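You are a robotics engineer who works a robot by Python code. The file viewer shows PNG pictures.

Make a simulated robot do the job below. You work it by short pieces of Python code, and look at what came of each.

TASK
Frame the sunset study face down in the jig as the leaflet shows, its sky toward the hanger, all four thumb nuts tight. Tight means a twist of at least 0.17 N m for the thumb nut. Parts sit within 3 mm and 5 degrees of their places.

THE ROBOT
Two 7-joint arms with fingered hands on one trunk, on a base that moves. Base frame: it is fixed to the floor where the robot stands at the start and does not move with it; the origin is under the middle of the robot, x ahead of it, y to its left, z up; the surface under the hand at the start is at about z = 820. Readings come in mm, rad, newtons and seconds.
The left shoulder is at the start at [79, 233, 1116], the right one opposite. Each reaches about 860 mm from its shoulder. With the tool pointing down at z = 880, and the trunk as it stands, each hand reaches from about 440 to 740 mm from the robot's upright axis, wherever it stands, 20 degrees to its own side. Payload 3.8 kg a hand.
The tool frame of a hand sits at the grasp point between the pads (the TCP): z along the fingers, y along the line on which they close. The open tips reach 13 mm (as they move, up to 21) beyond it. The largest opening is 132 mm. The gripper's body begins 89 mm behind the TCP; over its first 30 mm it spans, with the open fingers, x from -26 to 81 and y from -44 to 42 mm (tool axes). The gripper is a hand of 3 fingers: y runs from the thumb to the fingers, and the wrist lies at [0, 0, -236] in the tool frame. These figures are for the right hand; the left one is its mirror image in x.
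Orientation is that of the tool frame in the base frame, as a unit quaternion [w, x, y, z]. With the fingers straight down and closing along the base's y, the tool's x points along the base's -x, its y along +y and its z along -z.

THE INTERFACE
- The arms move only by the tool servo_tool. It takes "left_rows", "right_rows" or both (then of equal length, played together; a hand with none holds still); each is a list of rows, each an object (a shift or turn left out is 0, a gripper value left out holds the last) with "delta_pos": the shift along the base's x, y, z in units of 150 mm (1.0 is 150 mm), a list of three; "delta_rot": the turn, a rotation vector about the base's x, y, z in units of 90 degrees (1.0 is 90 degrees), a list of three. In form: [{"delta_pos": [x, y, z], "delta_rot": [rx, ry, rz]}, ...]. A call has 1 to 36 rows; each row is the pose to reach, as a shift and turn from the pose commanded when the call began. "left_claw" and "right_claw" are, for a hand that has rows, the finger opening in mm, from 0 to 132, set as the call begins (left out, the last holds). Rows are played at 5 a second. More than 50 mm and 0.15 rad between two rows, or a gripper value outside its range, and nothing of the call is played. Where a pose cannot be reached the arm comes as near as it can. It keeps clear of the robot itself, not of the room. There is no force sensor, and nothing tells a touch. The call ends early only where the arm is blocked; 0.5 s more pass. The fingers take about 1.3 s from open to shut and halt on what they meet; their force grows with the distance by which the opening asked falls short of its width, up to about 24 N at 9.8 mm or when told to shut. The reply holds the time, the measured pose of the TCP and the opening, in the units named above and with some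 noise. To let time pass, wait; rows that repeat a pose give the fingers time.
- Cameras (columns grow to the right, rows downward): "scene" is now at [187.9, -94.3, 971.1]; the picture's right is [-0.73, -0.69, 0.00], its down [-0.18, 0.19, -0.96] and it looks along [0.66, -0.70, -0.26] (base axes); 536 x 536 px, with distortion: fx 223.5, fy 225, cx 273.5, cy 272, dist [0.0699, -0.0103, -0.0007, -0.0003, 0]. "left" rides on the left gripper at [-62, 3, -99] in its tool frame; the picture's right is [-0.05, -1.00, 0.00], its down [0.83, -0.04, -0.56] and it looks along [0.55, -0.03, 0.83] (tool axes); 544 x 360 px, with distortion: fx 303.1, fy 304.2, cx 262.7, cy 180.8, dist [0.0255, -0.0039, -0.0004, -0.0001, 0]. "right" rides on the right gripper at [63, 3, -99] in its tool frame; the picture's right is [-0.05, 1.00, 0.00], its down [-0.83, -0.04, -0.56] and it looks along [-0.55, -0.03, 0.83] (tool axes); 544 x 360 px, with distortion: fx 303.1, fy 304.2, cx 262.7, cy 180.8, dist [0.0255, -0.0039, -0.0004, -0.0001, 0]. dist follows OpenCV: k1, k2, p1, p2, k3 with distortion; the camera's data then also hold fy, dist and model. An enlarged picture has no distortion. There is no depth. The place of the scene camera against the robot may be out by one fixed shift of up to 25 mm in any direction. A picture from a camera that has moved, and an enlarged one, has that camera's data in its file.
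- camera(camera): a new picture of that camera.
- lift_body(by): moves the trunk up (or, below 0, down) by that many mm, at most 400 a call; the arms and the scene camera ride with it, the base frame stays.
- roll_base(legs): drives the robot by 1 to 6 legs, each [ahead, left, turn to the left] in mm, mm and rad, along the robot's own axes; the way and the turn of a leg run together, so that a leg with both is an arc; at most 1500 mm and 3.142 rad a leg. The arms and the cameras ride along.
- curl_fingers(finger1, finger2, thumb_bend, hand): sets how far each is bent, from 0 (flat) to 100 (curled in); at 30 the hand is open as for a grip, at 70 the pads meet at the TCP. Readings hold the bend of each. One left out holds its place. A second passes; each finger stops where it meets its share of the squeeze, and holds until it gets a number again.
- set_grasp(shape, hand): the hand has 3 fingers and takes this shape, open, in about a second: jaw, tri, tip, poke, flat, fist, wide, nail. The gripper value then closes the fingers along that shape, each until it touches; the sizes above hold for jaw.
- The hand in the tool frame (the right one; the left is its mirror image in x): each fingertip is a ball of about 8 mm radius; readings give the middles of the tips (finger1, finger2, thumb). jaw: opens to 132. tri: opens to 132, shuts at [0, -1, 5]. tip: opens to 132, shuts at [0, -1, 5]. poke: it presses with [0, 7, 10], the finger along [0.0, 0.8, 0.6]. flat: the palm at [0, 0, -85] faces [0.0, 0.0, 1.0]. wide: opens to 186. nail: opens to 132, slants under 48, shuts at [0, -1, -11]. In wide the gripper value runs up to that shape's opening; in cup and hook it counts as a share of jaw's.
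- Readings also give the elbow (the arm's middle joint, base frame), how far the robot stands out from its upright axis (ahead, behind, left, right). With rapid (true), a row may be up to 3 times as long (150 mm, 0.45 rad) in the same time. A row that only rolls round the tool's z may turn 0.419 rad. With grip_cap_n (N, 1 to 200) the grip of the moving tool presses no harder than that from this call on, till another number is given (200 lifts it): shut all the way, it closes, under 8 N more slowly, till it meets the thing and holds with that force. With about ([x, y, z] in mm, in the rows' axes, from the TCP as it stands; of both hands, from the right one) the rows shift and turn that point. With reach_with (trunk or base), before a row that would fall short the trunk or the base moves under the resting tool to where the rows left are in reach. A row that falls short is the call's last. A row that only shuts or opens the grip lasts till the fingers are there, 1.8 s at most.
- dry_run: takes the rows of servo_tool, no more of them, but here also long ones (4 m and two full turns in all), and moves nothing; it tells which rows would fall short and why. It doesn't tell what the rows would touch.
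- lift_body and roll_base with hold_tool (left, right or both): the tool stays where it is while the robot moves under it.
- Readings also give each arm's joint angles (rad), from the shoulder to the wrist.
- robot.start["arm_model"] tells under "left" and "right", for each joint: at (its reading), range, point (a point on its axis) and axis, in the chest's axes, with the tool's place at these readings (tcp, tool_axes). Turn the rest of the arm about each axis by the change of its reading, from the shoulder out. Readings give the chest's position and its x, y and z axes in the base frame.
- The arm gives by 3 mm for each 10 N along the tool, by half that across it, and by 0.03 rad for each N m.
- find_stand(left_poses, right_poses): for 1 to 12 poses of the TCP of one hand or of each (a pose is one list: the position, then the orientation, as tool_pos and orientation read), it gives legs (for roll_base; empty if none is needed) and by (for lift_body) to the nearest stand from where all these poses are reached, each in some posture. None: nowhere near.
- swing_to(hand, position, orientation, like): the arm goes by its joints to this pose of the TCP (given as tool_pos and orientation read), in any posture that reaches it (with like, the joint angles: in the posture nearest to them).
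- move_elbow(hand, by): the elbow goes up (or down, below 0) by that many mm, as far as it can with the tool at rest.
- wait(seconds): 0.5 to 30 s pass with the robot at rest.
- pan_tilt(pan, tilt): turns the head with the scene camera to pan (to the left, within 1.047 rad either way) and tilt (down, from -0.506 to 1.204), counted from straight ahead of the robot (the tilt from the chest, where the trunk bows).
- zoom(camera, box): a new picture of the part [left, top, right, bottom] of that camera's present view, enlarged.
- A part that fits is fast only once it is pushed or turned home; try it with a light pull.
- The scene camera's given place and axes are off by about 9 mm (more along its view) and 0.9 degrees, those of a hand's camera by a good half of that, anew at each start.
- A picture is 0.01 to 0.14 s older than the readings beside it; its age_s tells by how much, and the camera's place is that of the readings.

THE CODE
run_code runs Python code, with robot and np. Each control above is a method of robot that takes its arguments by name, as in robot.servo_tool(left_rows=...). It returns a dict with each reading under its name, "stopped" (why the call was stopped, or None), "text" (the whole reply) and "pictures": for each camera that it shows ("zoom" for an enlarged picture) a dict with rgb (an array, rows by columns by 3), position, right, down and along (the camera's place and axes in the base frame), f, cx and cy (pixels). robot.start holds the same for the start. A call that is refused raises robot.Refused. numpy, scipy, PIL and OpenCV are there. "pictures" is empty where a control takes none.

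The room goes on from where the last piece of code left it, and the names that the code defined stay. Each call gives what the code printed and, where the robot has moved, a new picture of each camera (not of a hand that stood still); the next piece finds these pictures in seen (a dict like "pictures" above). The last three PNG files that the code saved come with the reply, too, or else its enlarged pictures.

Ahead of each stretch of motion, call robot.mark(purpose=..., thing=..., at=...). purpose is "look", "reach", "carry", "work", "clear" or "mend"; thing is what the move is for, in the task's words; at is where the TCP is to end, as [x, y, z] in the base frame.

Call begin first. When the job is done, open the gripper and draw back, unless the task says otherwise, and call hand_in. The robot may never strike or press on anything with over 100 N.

Request:
begin()

```text
The code runs in /workdir/runs/start0.
t: 0.0
left_tool_pos: [367.9, -47.4, 1070.4]
left_orientation: [0.0, 0.001, 1.0, 0.0]
left_grip_width: 131.8
left_shape: jaw
left_bend: [30.0, 30.0, 30.0]
left_fingertips: [[-12.0, 74.1, 4.9], [11.4, 74.7, 5.4], [0.2, -75.3, 3.7]]
left_joint angles: [2.269, 0.613, -1.073, 1.737, -1.187, 1.799, 0.143]
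left_elbow: [383.3, 243.0, 1226.7]
right_tool_pos: [274.1, -343.7, 1086.9]
right_orientation: [0.001, 0.001, 1.0, 0.0]
right_grip_width: 131.9
right_shape: jaw
right_bend: [30.0, 30.0, 30.0]
right_fingertips: [[12.8, 74.3, 5.4], [-11.8, 73.8, 5.0], [-0.1, -74.9, 3.6]]
right_joint angles: [0.147, 1.812, 1.049, 2.201, -0.887, 2.005, 2.553]
right_elbow: [112.7, -547.4, 1179.8]
trunk travel left (down, up): [-400.0, 82.0]
robot x, y, heading: [-0.3, -0.7, 0.003]
stands out: [456.0, 280.0, 313.0, 619.0]
chest position: [34.1, 0.6, 1100.7]
chest axes: [[0.9148, 0.0, -0.4039], [0.0, 1.0, 0.0], [0.4039, 0.0, 0.9148]]
head pan, tilt: [-0.813, 0.269]
at 0 s; pictures: scene, right, left
```

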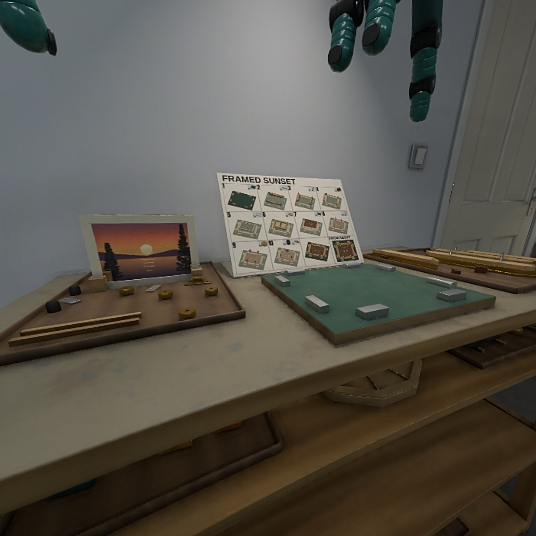

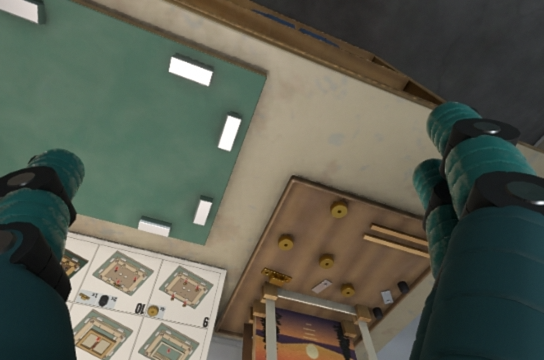

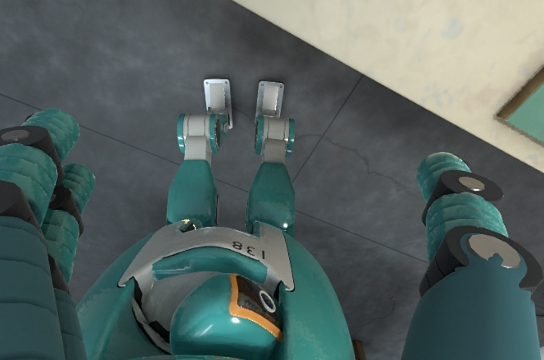

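```python
print(robot.start.keys())
print(robot.start['text'])
print(robot.start['arm_model'])
from PIL import Image
def save(p,name,scale=1):
    im=Image.fromarray(p['rgb'] if isinstance(p,dict) else p)
    if scale!=1: im=im.resize((int(im.width*scale),int(im.height*scale)),Image.LANCZOS)
    im.save(name)
for k,v in robot.start['pictures'].items():
    print(k,{a:b for a,b in v.items() if a!='rgb'})
z=robot.zoom(camera='scene',box=[210,160,370,290])
print(z['text']);print({a:b for a,b in z['pictures']['zoom'].items() if a!='rgb'}, z['pictures']['zoom']['rgb'].shape)
```

```text
dict_keys(['stopped', 'text', 't', 'left_tool_pos', 'left_orientation', 'left_grip_width', 'left_shape', 'left_bend', 'left_fingertips', 'left_joint angles', 'left_elbow', 'right_tool_pos', 'right_orientation', 'right_grip_width', 'right_shape', 'right_bend', 'right_fingertips', 'right_joint angles', 'right_elbow', 'trunk travel left (down, up)', 'robot x, y, heading', 'stands out', 'chest position', 'chest axes', 'head pan, tilt', 'pictures', 'arm_model'])
t: 0.0
left_tool_pos: [367.9, -47.4, 1070.4]
left_orientation: [0.0, 0.001, 1.0, 0.0]
left_grip_width: 131.8
left_shape: jaw
left_bend: [30.0, 30.0, 30.0]
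left_fingertips: [[-12.0, 74.1, 4.9], [11.4, 74.7, 5.4], [0.2, -75.3, 3.7]]
left_joint angles: [2.269, 0.613, -1.073, 1.737, -1.187, 1.799, 0.143]
left_elbow: [383.3, 243.0, 1226.7]
right_tool_pos: [274.1, -343.7, 1086.9]
right_orientation: [0.001, 0.001, 1.0, 0.0]
right_grip_width: 131.9
right_shape: jaw
right_bend: [30.0, 30.0, 30.0]
right_fingertips: [[12.8, 74.3, 5.4], [-11.8, 73.8, 5.0], [-0.1, -74.9, 3.6]]
right_joint angles: [0.147, 1.812, 1.049, 2.201, -0.887, 2.005, 2.553]
right_elbow: [112.7, -547.4, 1179.8]
trunk travel left (down, up): [-400.0, 82.0]
robot x, y, heading: [-0.3, -0.7, 0.003]
stands out: [456.0, 280.0, 313.0, 619.0]
chest position: [34.1, 0.6, 1100.7]
chest axes: [[0.9148, 0.0, -0.4039], [0.0, 1.0, 0.0], [0.4039, 0.0, 0.9148]]
head pan, tilt: [-0.813, 0.269]
{'left': {'at': [2.26875, 0.61226, -1.07373, 1.73678, -1.18613, 1.79996, 0.14347], 'range': [[-1.15192, 2.96706], [-0.40143, 2.56563], [-2.56563, 2.56563], [0.03491, 2.51327], [-2.86234, 2.86234], [-2.00713, 2.00713], [-3.00197, 3.00197]], 'point': [[20.0, 173.9, 0.0], [35.6, 233.0, 32.0], [106.2, 243.9, 97.3], [267.8, 241.0, 257.6], [267.7, 147.8, 293.1], [223.5, -47.2, 323.9], [245.7, -47.3, 273.6]], 'axis': [[0.0, -0.9553, -0.2955], [-0.6426, -0.2264, 0.7319], [-0.7291, -0.1127, -0.675], [0.6771, -0.2623, -0.6876], [0.2187, 0.9638, -0.1524], [0.9054, -0.1422, 0.4001], [-0.4041, 0.0006, 0.9147]], 'slides': [False, False, False, False, False, False, False], 'tcp': [319.0, -47.4, 107.7], 'tool_axes': [[-0.9147, -0.0009, -0.4041], [-0.0006, 1.0, -0.0009], [0.4041, -0.0006, -0.9147]]}, 'right': {'at': [0.14713, 1.81218, 1.04947, 2.20051, -0.88663, 2.00538, 2.55394], 'range': [[-1.15192, 2.96706], [-0.40143, 2.56563], [-2.56563, 2.56563], [0.03491, 2.51327], [-2.86234, 2.86234], [-2.00713, 2.00713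], [-3.00197, 3.00197]], 'point': [[20.0, -173.9, 0.0], [23.0, -242.9, 0.2], [23.8, -336.7, 23.4], [36.6, -549.2, 104.2], [70.8, -496.6, 181.7], [129.6, -343.9, 300.8], [151.9, -343.9, 250.5]], 'axis': [[0.0, -0.9553, 0.2955], [-0.9892, -0.0433, -0.14], [0.0086, -0.9708, 0.2397], [-0.9307, 0.0799, 0.3571], [0.2906, 0.7545, 0.5885], [-0.7605, 0.5553, -0.3365], [0.4044, -0.0005, -0.9146]], 'slides': [False, False, False, False, False, False, False], 'tcp': [225.2, -344.0, 84.6], 'tool_axes': [[-0.9146, 0.0011, -0.4044], [0.0012, 1.0, 0.0], [0.4044, -0.0005, -0.9146]]}}
scene {'position': array([187.9, -94.3, 971.1]), 'right': array([-0.7264, -0.6873,  0.    ]), 'down': array([-0.182 ,  0.1924, -0.9643]), 'along': array([ 0.6628, -0.7004, -0.2648]), 'f': 223.5, 'cx': 273.5, 'cy': 272.0, 'fy': 225.0, 'dist': array([ 0.0699, -0.0103, -0.0007, -0.0003,  0.    ]), 'model': 'radial', 'age_s': 0.042}
right {'position': array([ 211.8, -341. , 1186.8]), 'right': array([5.230e-02, 9.986e-01, 6.000e-04]), 'down': array([ 0.8295, -0.0437,  0.5569]), 'along': array([ 0.5561, -0.0287, -0.8306]), 'f': 303.1, 'cx': 262.7, 'cy': 180.8, 'fy': 304.2, 'dist': array([ 0.0255, -0.0039, -0.0004, -0.0001,  0.    ]), 'model': 'radial', 'age_s': 0.024}
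left {'position': array([ 430.4,  -42.4, 1169.6]), 'right': array([ 5.170e-02, -9.987e-01, -5.000e-04]), 'down': array([-0.8307, -0.0433,  0.5551]), 'along': array([-0.5543, -0.0283, -0.8319]), 'f': 303.1, 'cx': 262.7, 'cy': 180.8, 'fy': 304.2, 'dist': array([ 0.0255, -0.0039, -0.0004, -0.0001,  0.    ]), 'model': 'radial', 'age_s': 0.046}
3.38 times; it has an f, cx and cy of its own
{'position': array([187.9, -94.3, 971.1]), 'right': array([-0.7264, -0.6873,  0.    ]), 'down': array([-0.182 ,  0.1924, -0.9643]), 'along': array([ 0.6628, -0.7004, -0.2648]), 'f': 756.0, 'cx': 213.5, 'cy': 422.6, 'age_s': 0.042} (536, 536, 3)
at 0 s; pictures: 002_zoom.png
```

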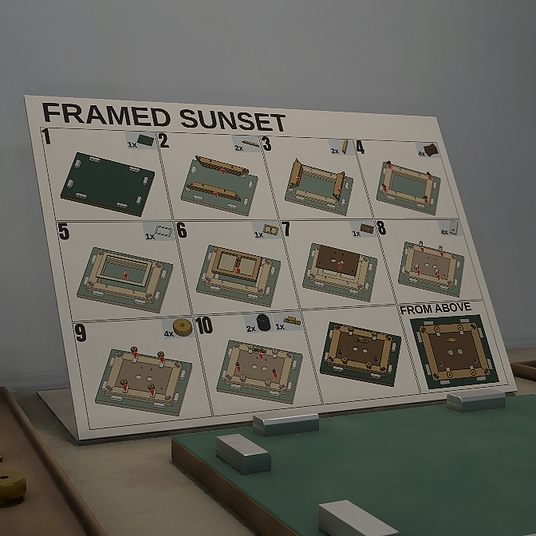

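```python
def zm(cam,box,name=None,scale=1):
    z=robot.zoom(camera=cam,box=box)['pictures']['zoom']
    if name: save(z,name,scale)
    return z
a=zm('scene',[218,178,290,242],'a.png',2)
b=zm('scene',[280,178,352,242],'b.png',2)
c=zm('scene',[225,212,297,276],'c.png',2)
```

```text
at 0 s; pictures: a.png, b.png, c.png
```

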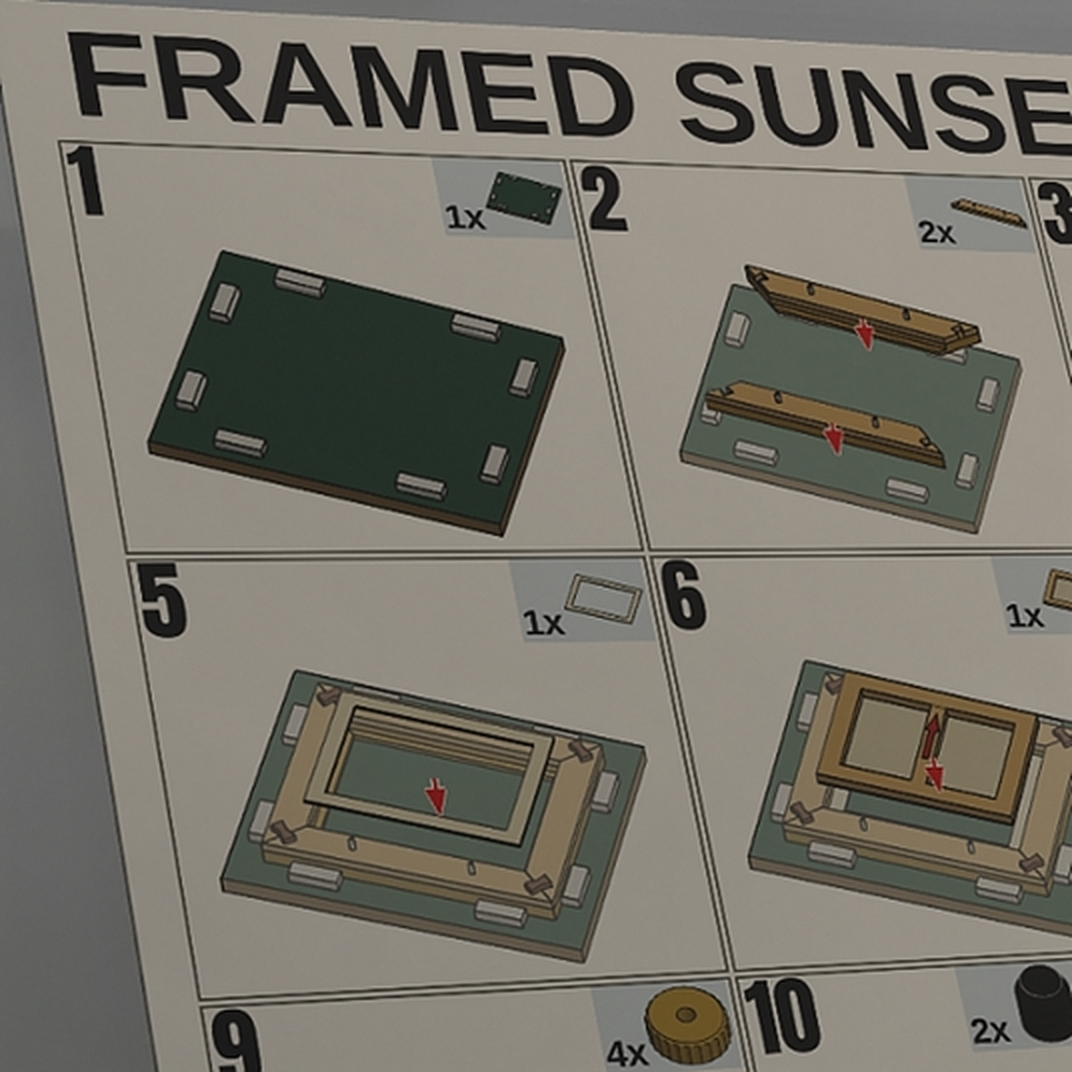

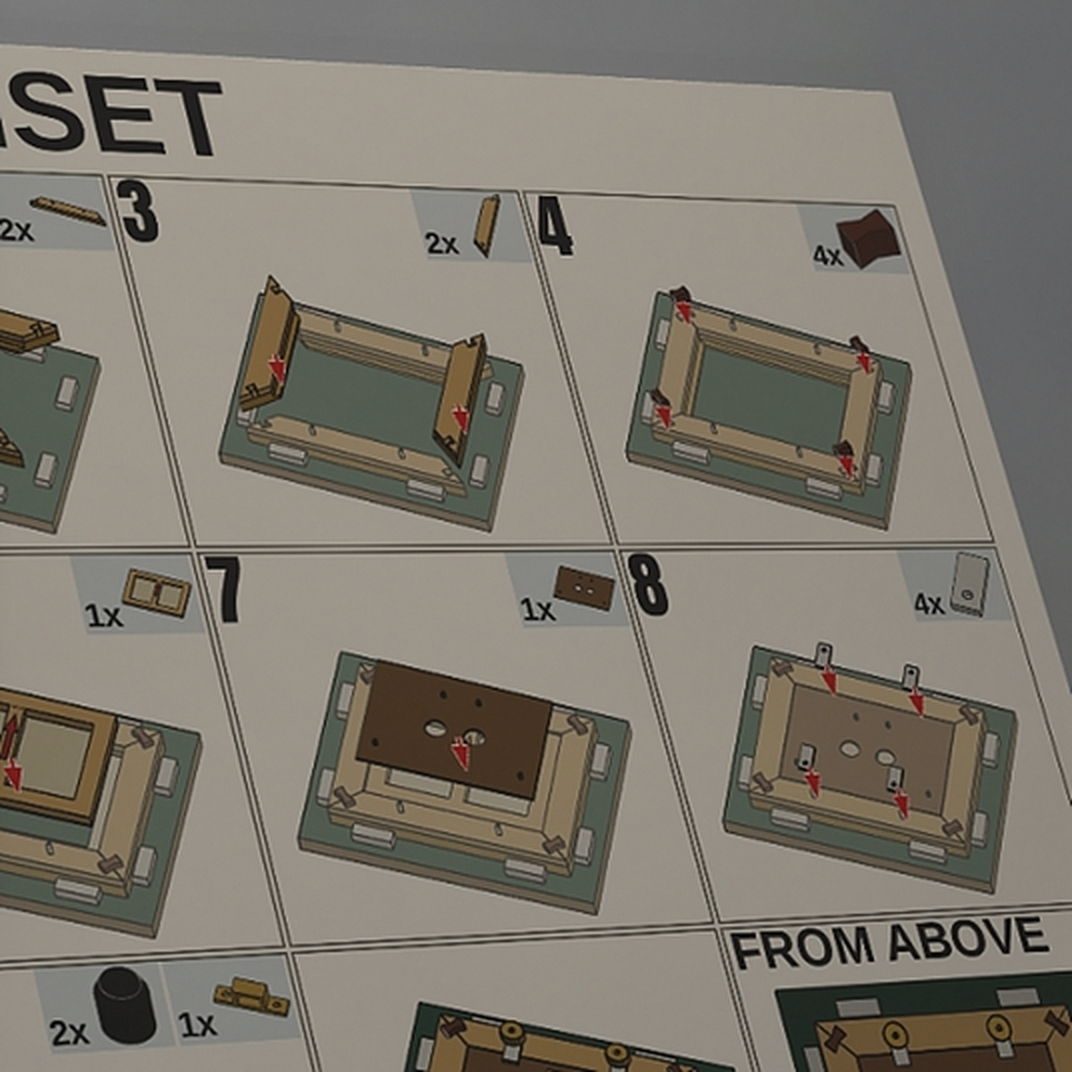

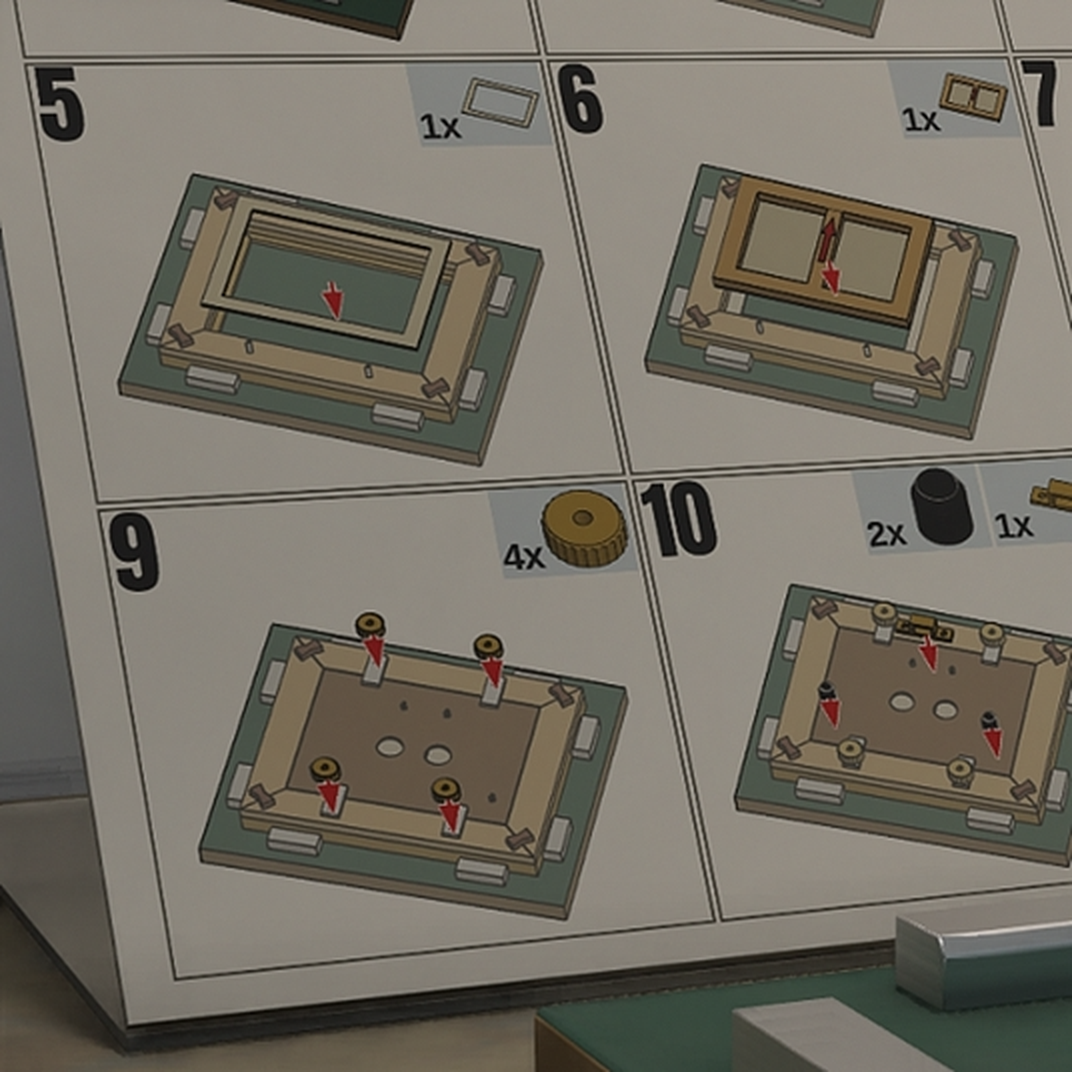

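```python
a=zm('scene',[285,215,365,280],'a.png',2)
b=zm('scene',[0,190,250,370],'b.png',2)
c=zm('scene',[360,200,536,330],'c.png',2)
```

```text
at 0 s; pictures: a.png, b.png, c.png
```

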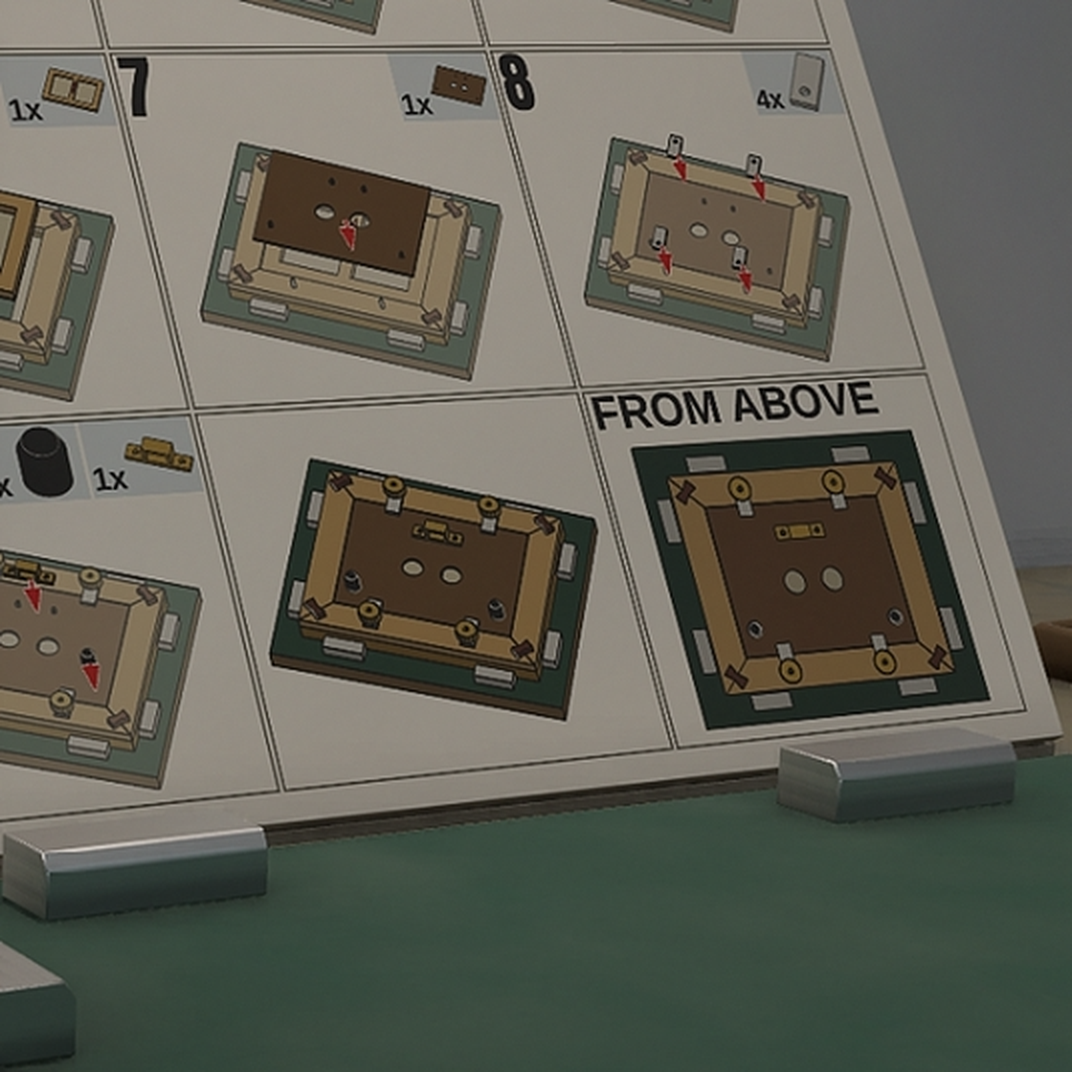

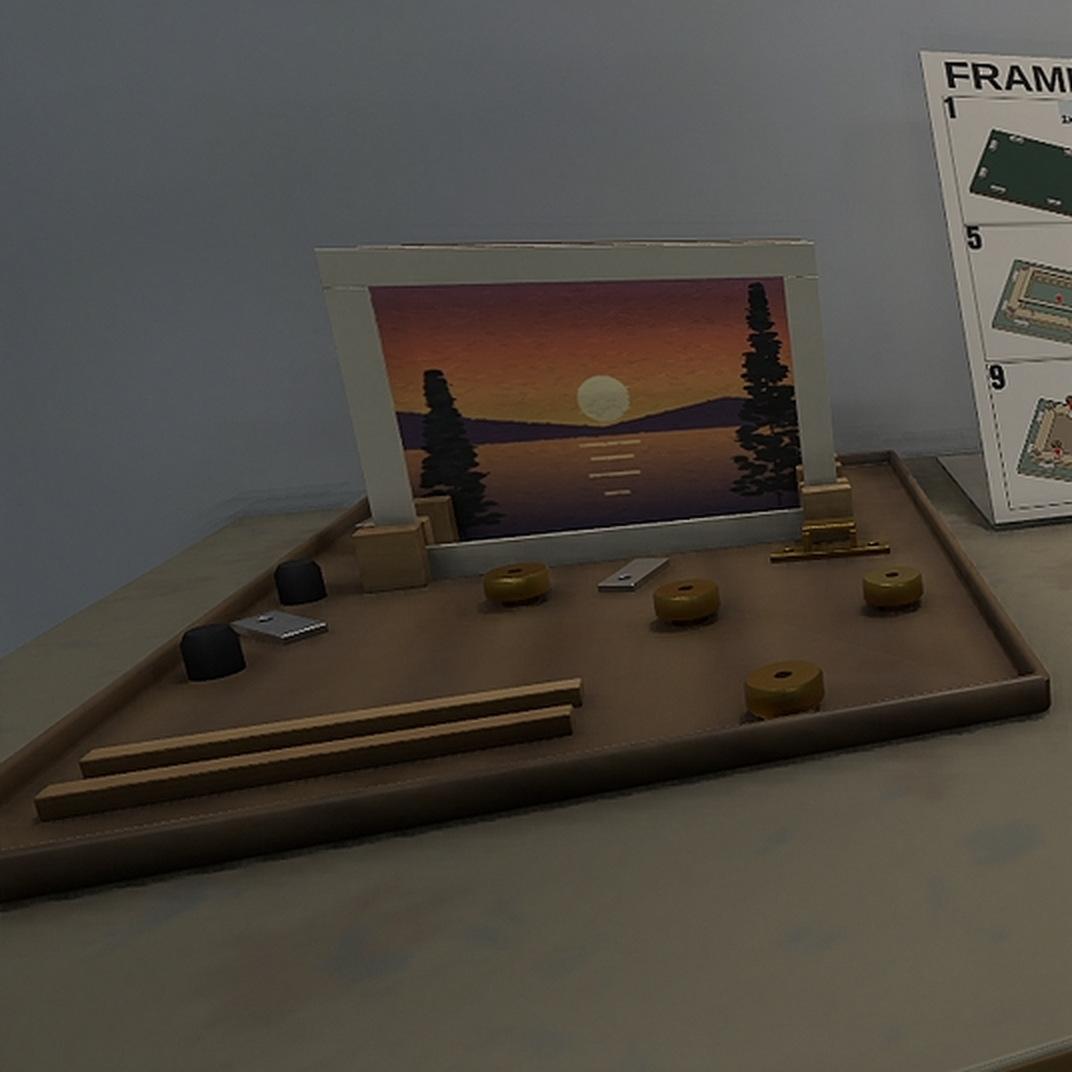

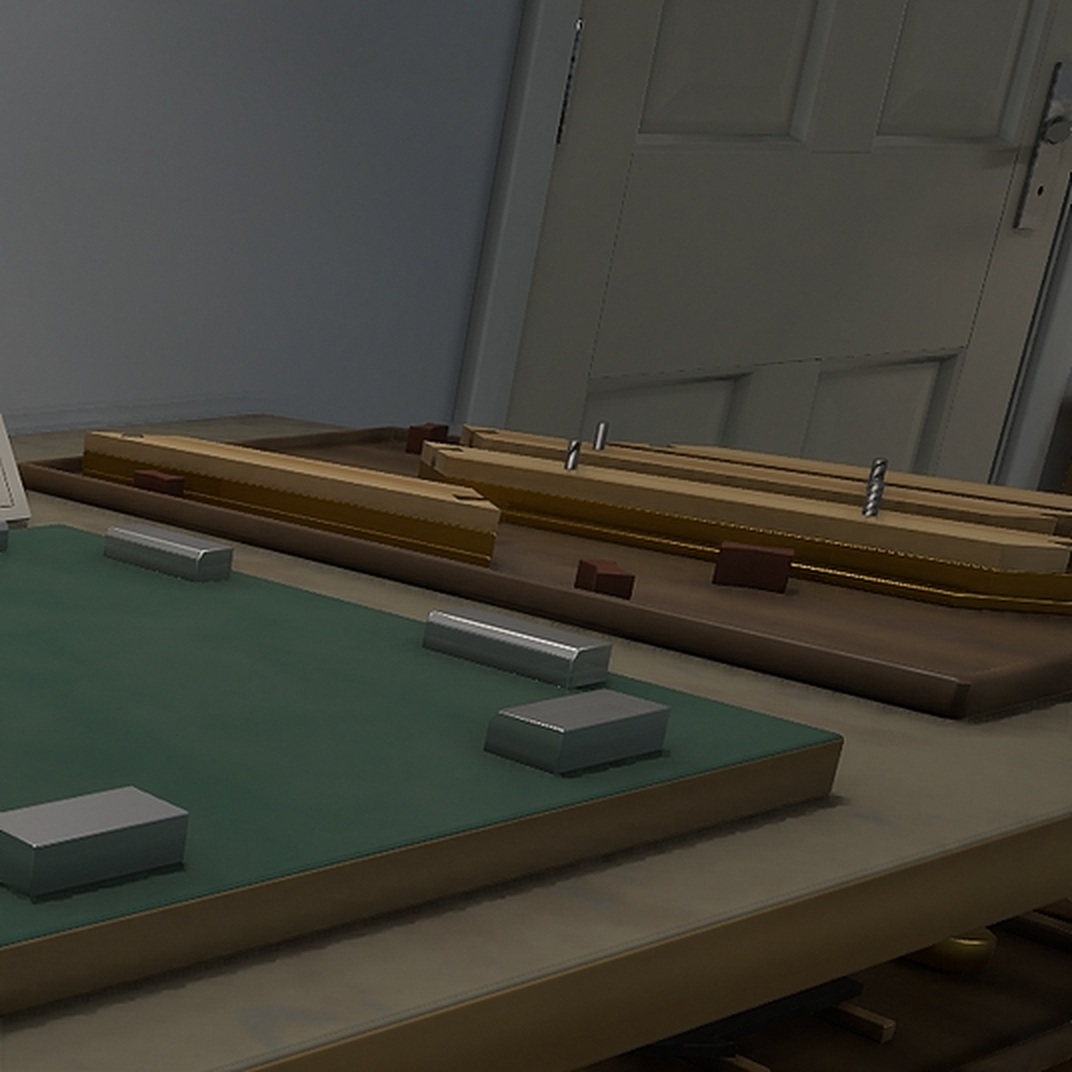

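```python
a=zm('right',[230,160,450,360],'a.png',2)
b=zm('right',[0,0,300,260],'b.png',2)
c=zm('right',[50,220,240,360],'c.png',2)
for z in (a,b,c): print({k:v for k,v in z.items() if k!='rgb'},z['rgb'].shape)
```

```text
{'position': array([ 211.8, -341. , 1186.8]), 'right': array([5.230e-02, 9.986e-01, 6.000e-04]), 'down': array([ 0.8295, -0.0437,  0.5569]), 'along': array([ 0.5561, -0.0287, -0.8306]), 'f': 549.2, 'cx': 133.3, 'cy': 37.3, 'age_s': 0.024} (358, 544, 3)
{'position': array([ 211.8, -341. , 1186.8]), 'right': array([5.230e-02, 9.986e-01, 6.000e-04]), 'down': array([ 0.8295, -0.0437,  0.5569]), 'along': array([ 0.5561, -0.0287, -0.8306]), 'f': 422.3, 'cx': 387.1, 'cy': 248.5, 'age_s': 0.024} (358, 544, 3)
{'position': array([ 211.8, -341. , 1186.8]), 'right': array([5.230e-02, 9.986e-01, 6.000e-04]), 'down': array([ 0.8295, -0.0437,  0.5569]), 'along': array([ 0.5561, -0.0287, -0.8306]), 'f': 784.1, 'cx': 572.9, 'cy': -100.1, 'age_s': 0.024} (358, 544, 3)
at 0 s; pictures: a.png, b.png, c.png
```

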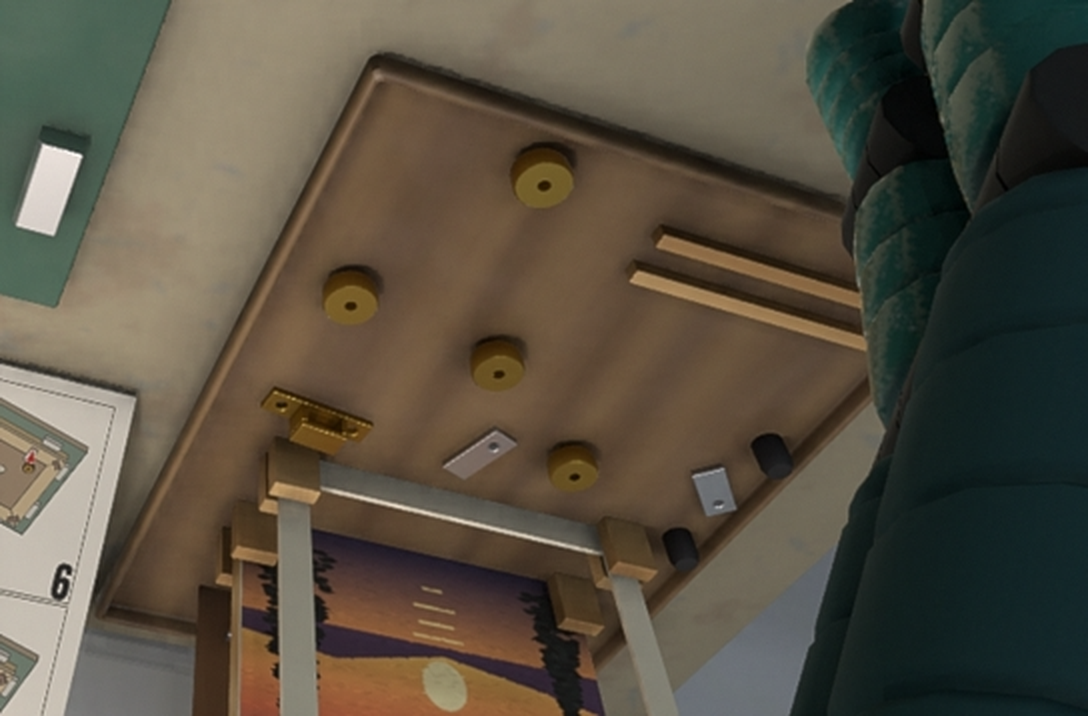

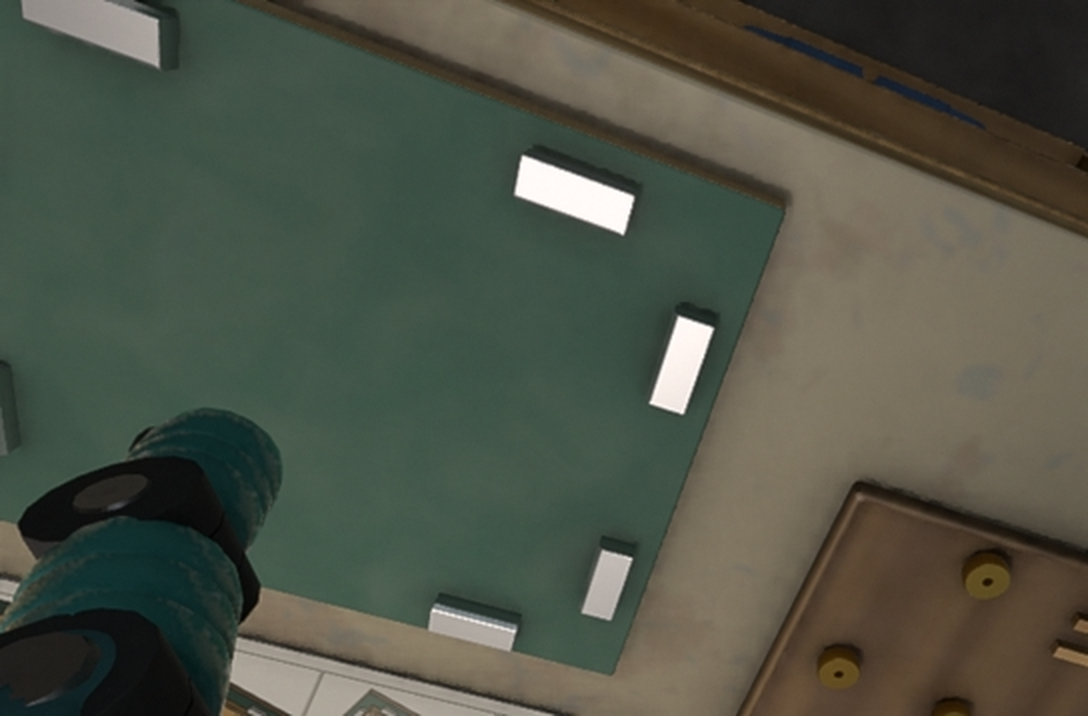

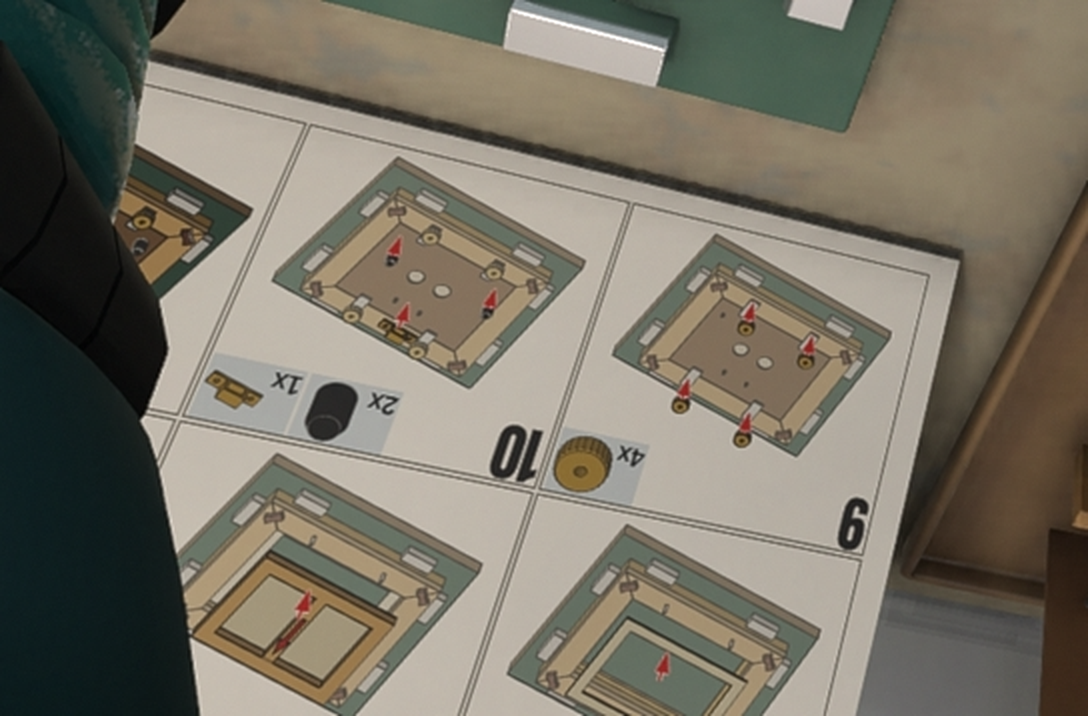

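```python
import cv2
from scipy.spatial.transform import Rotation as Rot
np.set_printoptions(precision=2,suppress=True,linewidth=150)
def ray(p,u,v):
    f=p['f'];fy=p.get('fy',f)
    if 'dist' in p and p['dist'] is not None:
        K=np.array([[f,0,p['cx']],[0,fy,p['cy']],[0,0,1.]])
        x,y=cv2.undistortPointsIter(np.array([[[u,v]]],float),K,np.array(p['dist'],float),None,None,(cv2.TERM_CRITERIA_COUNT|cv2.TERM_CRITERIA_EPS,50,1e-10))[0,0]
    else:
        x=(u-p['cx'])/f;y=(v-p['cy'])/fy
    d=x*np.array(p['right'])+y*np.array(p['down'])+np.array(p['along'])
    return np.array(p['position'],float),d/np.linalg.norm(d)
def onz(p,u,v,z):
    o,d=ray(p,u,v);return o+d*(z-o[2])/d[2]
def proj(p,X):
    X=np.atleast_2d(np.array(X,float))-p['position']
    c=np.stack([X@p['right'],X@p['down'],X@p['along']],1)
    f=p['f'];fy=p.get('fy',f)
    K=np.array([[f,0,p['cx']],[0,fy,p['cy']],[0,0,1.]])
    dist=np.array(p['dist'],float) if 'dist' in p and p['dist'] is not None else np.zeros(5)
    r=cv2.projectPoints(c.reshape(-1,1,3),np.zeros(3),np.zeros(3),K,dist)[0].reshape(-1,2)
    return r
def tri(obs):
    A=np.zeros((3,3));b=np.zeros(3);rs=[]
    for p,u,v in obs:
        o,d=ray(p,u,v);M=np.eye(3)-np.outer(d,d);A+=M;b+=M@o;rs.append((o,M))
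    X=np.linalg.solve(A,b)
    return X,[round(float(np.linalg.norm(M@(X-o))),2) for o,M in rs]
S0=robot.start['pictures']['scene'];R0=robot.start['pictures']['right'];L0=robot.start['pictures']['left']
print('jig corner front-left',tri([(S0,333,333),(R0,267,75)]))
print('jig corner back-left',tri([(S0,262,276),(R0,205,245)]))
print('tray corner',tri([(S0,244,311),(R0,293,177)]))
print('nut',tri([(S0,187,310),(R0,339,211)]))
print('nut',tri([(S0,211,290),(R0,286,244)]))
print('nut',tri([(S0,165,293),(R0,326,262)]))
for n,(u,v,z) in dict(jigFR=(495,296,835),jigFL=(333,333,835),jigBL=(262,276,835),jigBR=(372,264,835),edge1=(0,455,820),edge2=(536,303,820),rtrayFL=(517,287,830),rtrayBL=(364,253,830),ltrayFL=(0,352,830),ltrayBR=(213,262,830)).items():
    print(n,onz(S0,u,v,z))
print(onz(L0,240,5,820),onz(L0,544,172,820),onz(L0,497,115,820))
```

```text
jig corner front-left (array([ 311.13, -340.24,  815.78]), [1.74, 1.74])
jig corner back-left (array([ 579.88, -460.75,  816.55]), [4.96, 4.96])
tray corner (array([ 458.98, -309.  ,  810.52]), [0.35, 0.35])
nut (array([ 518.42, -239.43,  818.69]), [2.57, 2.57])
nut (array([ 588.62, -323.26,  813.8 ]), [4.38, 4.38])
nut (array([ 637.98, -252.14,  813.91]), [3.68, 3.68])
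jigFR [ 173.21 -592.01  835.  ]
jigFL [ 297.58 -309.91  835.  ]
jigBL [ 524.33 -413.68  835.  ]
jigBR [ 395.82 -686.98  835.  ]
edge1 [393.76 -61.64 820.  ]
edge2 [ 126.3  -648.82  820.  ]
rtrayFL [ 147.05 -697.47  830.  ]
rtrayBL [ 484.11 -853.15  830.  ]
ltrayFL [532.81 -59.66 830.  ]
ltrayBR [ 738.02 -426.92  830.  ]
[405.39 -20.92 820.  ] [ 230.91 -428.86  820.  ] [ 306.09 -329.34  820.  ]
at 0 s; pictures: none, as the robot has not moved
```

```python
import time
for i in range(4):
    r=robot.camera(camera='right')
    p=r['pictures']['right']
    print(r['text'][:600] if i==0 else '', list(r.keys()) if i==0 else '')
    print(p['position'],p['along'],p['age_s'])
AM=robot.start['arm_model']
def fk(hand,q):
    m=AM[hand];P=np.array(m['point']);A=np.array(m['axis']);A=A/np.linalg.norm(A,axis=1)[:,None]
    Rm=np.eye(3);t=np.zeros(3);pts=[];axs=[]
    for i in range(7):
        pts.append(Rm@P[i]+t);axs.append(Rm@A[i])
        Ri=Rot.from_rotvec(A[i]*(q[i]-m['at'][i])).as_matrix()
        ti=P[i]-Ri@P[i]
        t=Rm@ti+t;Rm=Rm@Ri
    return Rm@np.array(m['tcp'])+t,Rm@np.array(m['tool_axes']).T,np.array(pts),np.array(axs)
for h in ('left','right'):
    p,Rm,pts,axs=fk(h,robot.start[h+'_joint angles'])
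    C=np.array(robot.start['chest axes']).T;c=np.array(robot.start['chest position'])
    print(h,C@p+c,'\n',C@Rm,'\n',(C@pts.T).T+c)
z=robot.zoom(camera='left',box=[100,60,400,360])
```

```text
taken ['stopped', 'text', 'taken', 'pictures']
[ 211.8 -341.  1186.8] [ 0.56 -0.03 -0.83] 0.024
 
[ 211.8 -341.  1186.8] [ 0.56 -0.03 -0.83] 0.024
 
[ 211.8 -341.  1186.8] [ 0.56 -0.03 -0.83] 0.024
 
[ 211.8 -341.  1186.8] [ 0.56 -0.03 -0.83] 0.024
left [ 369.67  -46.97 1070.77] 
 [[-1. -0.  0.]
 [-0.  1. -0.]
 [-0. -0. -1.]] 
 [[  52.4   174.5  1092.62]
 [  79.59  233.6  1115.6 ]
 [ 170.53  244.56 1146.85]
 [ 383.07  241.82 1228.33]
 [ 397.31  148.65 1260.94]
 [ 369.33  -46.31 1307.12]
 [ 369.39  -46.52 1252.14]]
right [ 274.3  -343.39 1086.92] 
 [[-1.  0.  0.]
 [ 0.  1. -0.]
 [-0. -0. -1.]] 
 [[  52.4  -173.3  1092.62]
 [  55.22 -242.3  1091.59]
 [  65.32 -336.1  1112.48]
 [ 109.66 -548.62 1181.17]
 [ 172.28 -496.   1238.21]
 [ 274.2  -343.26 1323.31]
 [ 274.28 -343.27 1268.29]]
at 0 s; pictures: 016_zoom.png
```

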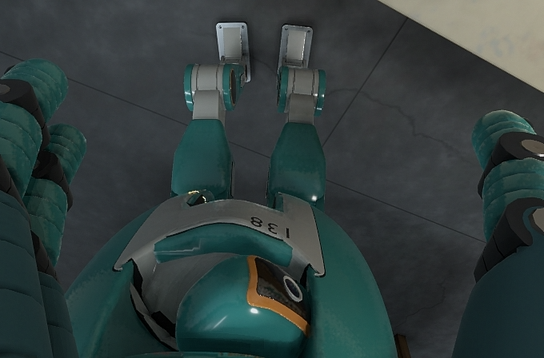

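```python
from scipy.optimize import least_squares
def Rdown(yaw):
    # tool pointing down; yaw=0: tool y along +Y, tool x along -X
    return Rot.from_euler('z',yaw).as_matrix()@np.array([[-1,0,0],[0,1,0],[0,0,-1.]])
def quat(Rm):
    x,y,z,w=Rot.from_matrix(Rm).as_quat();return [w,x,y,z]
def qmat(q): return Rot.from_quat([q[1],q[2],q[3],q[0]]).as_matrix()
def ik(hand,p,Rm,q0,C,c,iters=60):
    lim=np.array(AM[hand]['range']);q=np.array(q0,float)
    pc=C.T@(np.array(p)-c);Rc=C.T@Rm
    for it in range(iters):
        t,Rt,pts,axs=fk(hand,q)
        e=np.r_[(pc-t)/300,Rot.from_matrix(Rc@Rt.T).as_rotvec()]
        if np.linalg.norm(e)<1e-3: return q,True
        J=np.vstack([np.cross(axs,t-pts).T/300,axs.T])
        free=np.ones(7,bool)
        for k in range(3):
            Jf=J*free
            dq=Jf.T@np.linalg.solve(Jf@Jf.T+1e-3*np.eye(6),e)
            bad=((q<=lim[:,0]+0.021)&(dq<0))|((q>=lim[:,1]-0.021)&(dq>0))
            if not (bad&free).any():break
            free&=~bad
        n=np.abs(dq).max()
        if n>0.4:dq*=0.4/n
        q=np.clip(q+dq,lim[:,0]+0.02,lim[:,1]-0.02)
    return q,False
C0=np.array(robot.start['chest axes']).T;c0=np.array(robot.start['chest position'])
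t0=time.time()
qs=np.array(robot.start['right_joint angles'])
for x in (350,450,550,650,750):
    for y in (200,100,0,-150,-300,-450):
        q,ok=ik('right',[x,y,835],Rdown(0),[1.2,1.0,1.0,1.6,0,1.5,1.5],C0,c0)
        print(x,y,ok,q, (C0@fk('right',q)[2][3]+c0).round())
print(time.time()-t0)
```

```text
350 200 False [-1.09  2.55  1.61  2.01 -1.31  0.95  2.98] [ 290. -431. 1184.]
350 100 False [-1.13  2.55  1.87  2.1  -1.49  1.19  2.98] [ 289. -432. 1183.]
350 0 False [-0.78  2.55  1.18  2.17 -1.3   0.89  2.98] [ 278. -420. 1232.]
350 -150 False [-1.13  2.55  1.47  2.22 -1.53  1.22  2.98] [ 291. -434. 1172.]
350 -300 True [-0.24  2.41  0.3   2.3  -1.3   0.76  2.52] [ 205. -455. 1282.]
350 -450 True [-0.57  1.78  0.73  2.06 -1.48  1.25  2.06] [  86. -556. 1164.]
450 200 False [-1.13  2.55  1.86  1.88  1.43 -1.31  0.4 ] [ 289. -432. 1183.]
450 100 False [-1.13  2.55  1.79  1.79 -1.5   1.22  2.98] [ 290. -432. 1181.]
450 0 True [ 1.47  0.46 -0.83  1.76 -1.99  1.96  2.96] [ 372. -270.  969.]
450 -150 True [ 1.29  0.87 -0.7   2.   -1.86  1.91  2.79] [ 326. -406.  979.]
450 -300 True [ 1.04  1.27 -0.51  2.01 -1.74  1.75  2.45] [ 240. -507. 1024.]
450 -450 True [-0.57  2.23  0.52  1.68 -1.1   0.98  1.86] [ 198. -497. 1225.]
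550 200 False [ 2.09 -0.29 -0.96  0.05 -1.93  1.5   2.35] [ 304.    0. 1096.]
550 100 True [ 1.79  0.17 -0.96  0.96 -1.97  1.71  2.65] [ 385. -148. 1041.]
550 0 True [ 1.63  0.44 -0.88  1.31 -1.98  1.81  2.66] [ 390. -245. 1012.]
550 -150 True [ 1.41  0.75 -0.7   1.57 -1.96  1.88  2.5 ] [ 356. -363.  992.]
550 -300 True [ 1.27  1.07 -0.61  1.58 -1.85  1.79  2.23] [ 301. -456. 1015.]
550 -450 True [-0.88  2.55  0.68  1.16 -0.77  1.05  1.59] [ 281. -434. 1202.]
650 200 False [ 1.93 -0.04 -1.    0.47 -2.05  1.56  2.46] [ 358.  -73. 1067.]
650 100 False [ 1.91  0.07 -0.95  0.45 -2.01  1.59  2.32] [ 375. -105. 1071.]
650 0 True [ 1.86  0.19 -0.82  0.46 -2.09  1.63  2.17] [ 390. -147. 1068.]
650 -150 True [ 1.62  0.57 -0.72  0.95 -2.08  1.77  2.15] [ 389. -290. 1027.]
650 -300 True [ 1.53  0.84 -0.72  0.97 -1.97  1.73  1.92] [ 363. -377. 1036.]
650 -450 True [ 1.6   0.97 -0.86  0.6  -1.84  1.6   1.51] [ 354. -404. 1070.]
750 200 False [ 2.02 -0.14 -0.96  0.05 -2.14  1.43  2.2 ] [ 340.  -41. 1088.]
750 100 False [ 2.   -0.03 -0.92  0.05 -2.12  1.46  2.08] [ 360.  -72. 1094.]
750 0 False [ 1.98  0.1  -0.87  0.05 -2.12  1.49  1.94] [ 379. -109. 1097.]
750 -150 False [ 1.8   0.5  -0.96  0.56 -1.94  1.57  1.97] [ 402. -248. 1071.]
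750 -300 False [ 1.76  0.67 -0.91  0.45 -1.97  1.6   1.69] [ 395. -303. 1077.]
750 -450 False [ 1.83  0.72 -1.1   0.05 -1.79  1.52  1.28] [ 395. -311. 1097.]
0.5670733451843262
at 0 s; pictures: none, as the robot has not moved
```

```python
H=-0.403
Nn=np.array([np.cos(H),np.sin(H),0]);Tt=np.array([-np.sin(H),np.cos(H),0]);Zz=np.array([0,0,1.])
RT=np.stack([Nn,Tt,Zz],1)
def W(n,t=None,z=None):
    v=np.array(n,float) if t is None else np.array([n,t,z],float)
    return v@RT.T
def Tb(X): return np.array(X,float)@RT
ST={'r':robot.start}
def upd(r):
    ST['r']=r;return r
def leg_to(n,t,h=H):
    x,y,h0=ST['r']['robot x, y, heading']
    d=W(n,t,0)[:2]-[x,y]
    d=np.array([[np.cos(h0),np.sin(h0)],[-np.sin(h0),np.cos(h0)]])@d
    th=h-h0
    if abs(th)>1e-4:
        M=np.array([[np.sin(th),-(1-np.cos(th))],[1-np.cos(th),np.sin(th)]])/th
        d=np.linalg.solve(M,d)
    return [float(d[0]),float(d[1]),float(th)]
lg=leg_to(30,-470);print(lg)
robot.mark(purpose='reach',thing='frame rails in the right tray',at=list(W(304,-814,1087)))
r=upd(robot.roll_base(legs=[lg]))
print(r['text'])
print(Tb(r['robot x, y, heading']))
```

```text
[-65.667205769728, -468.8653235077175, -0.406]
t: 4.8
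left_tool_pos: [164.6, -632.3, 1070.7]
left_orientation: [-0.001, 0.198, 0.98, 0.0]
left_grip_width: 131.8
left_shape: jaw
left_bend: [30.0, 30.0, 30.0]
left_fingertips: [[-12.0, 74.1, 4.9], [11.4, 74.7, 5.4], [0.2, -75.3, 3.7]]
left_joint angles: [2.269, 0.613, -1.073, 1.737, -1.187, 1.799, 0.143]
left_elbow: [285.9, -373.6, 1226.6]
right_tool_pos: [-38.4, -867.5, 1087.5]
right_orientation: [0.0, 0.199, 0.98, -0.001]
right_grip_width: 131.9
right_shape: jaw
right_bend: [30.0, 30.0, 30.0]
right_fingertips: [[12.8, 74.3, 5.4], [-11.8, 73.8, 5.0], [-0.1, -74.9, 3.6]]
right_joint angles: [0.147, 1.812, 1.049, 2.201, -0.887, 2.005, 2.553]
right_elbow: [-267.5, -994.9, 1180.8]
trunk travel left (down, up): [-400.0, 82.0]
robot x, y, heading: [-156.6, -444.9, -0.399]
stands out: [456.0, 280.0, 313.0, 619.0]
chest position: [-126.2, -458.0, 1100.7]
chest axes: [[0.8427, -0.3558, -0.4041], [0.3888, 0.9213, -0.0004], [0.3724, -0.1568, 0.9147]]
head pan, tilt: [-0.813, 0.269]
[  30.43 -470.67   -0.4 ]
at 5 s; pictures: scene, right, left
```

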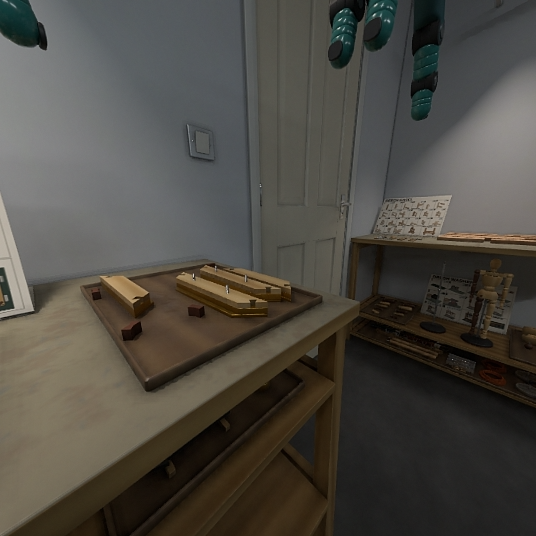

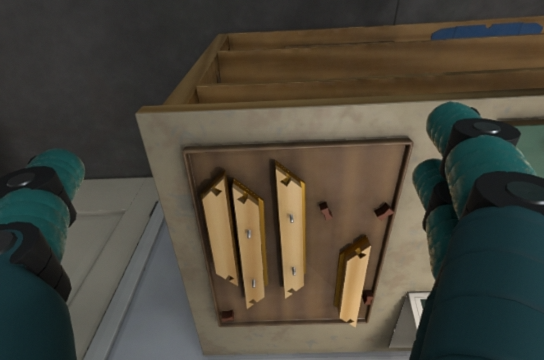

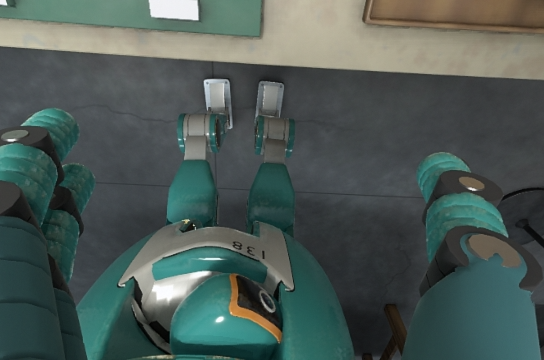

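```python
V1={k:dict(v) for k,v in seen.items()}
a1=zm('right',[180,140,420,340],'a.png',2.5)
b1=zm('scene',[75,240,205,370],'b.png',2)
c1=zm('scene',[170,225,300,355],'c.png',2)
```

```text
at 5 s; pictures: a.png, b.png, c.png
```

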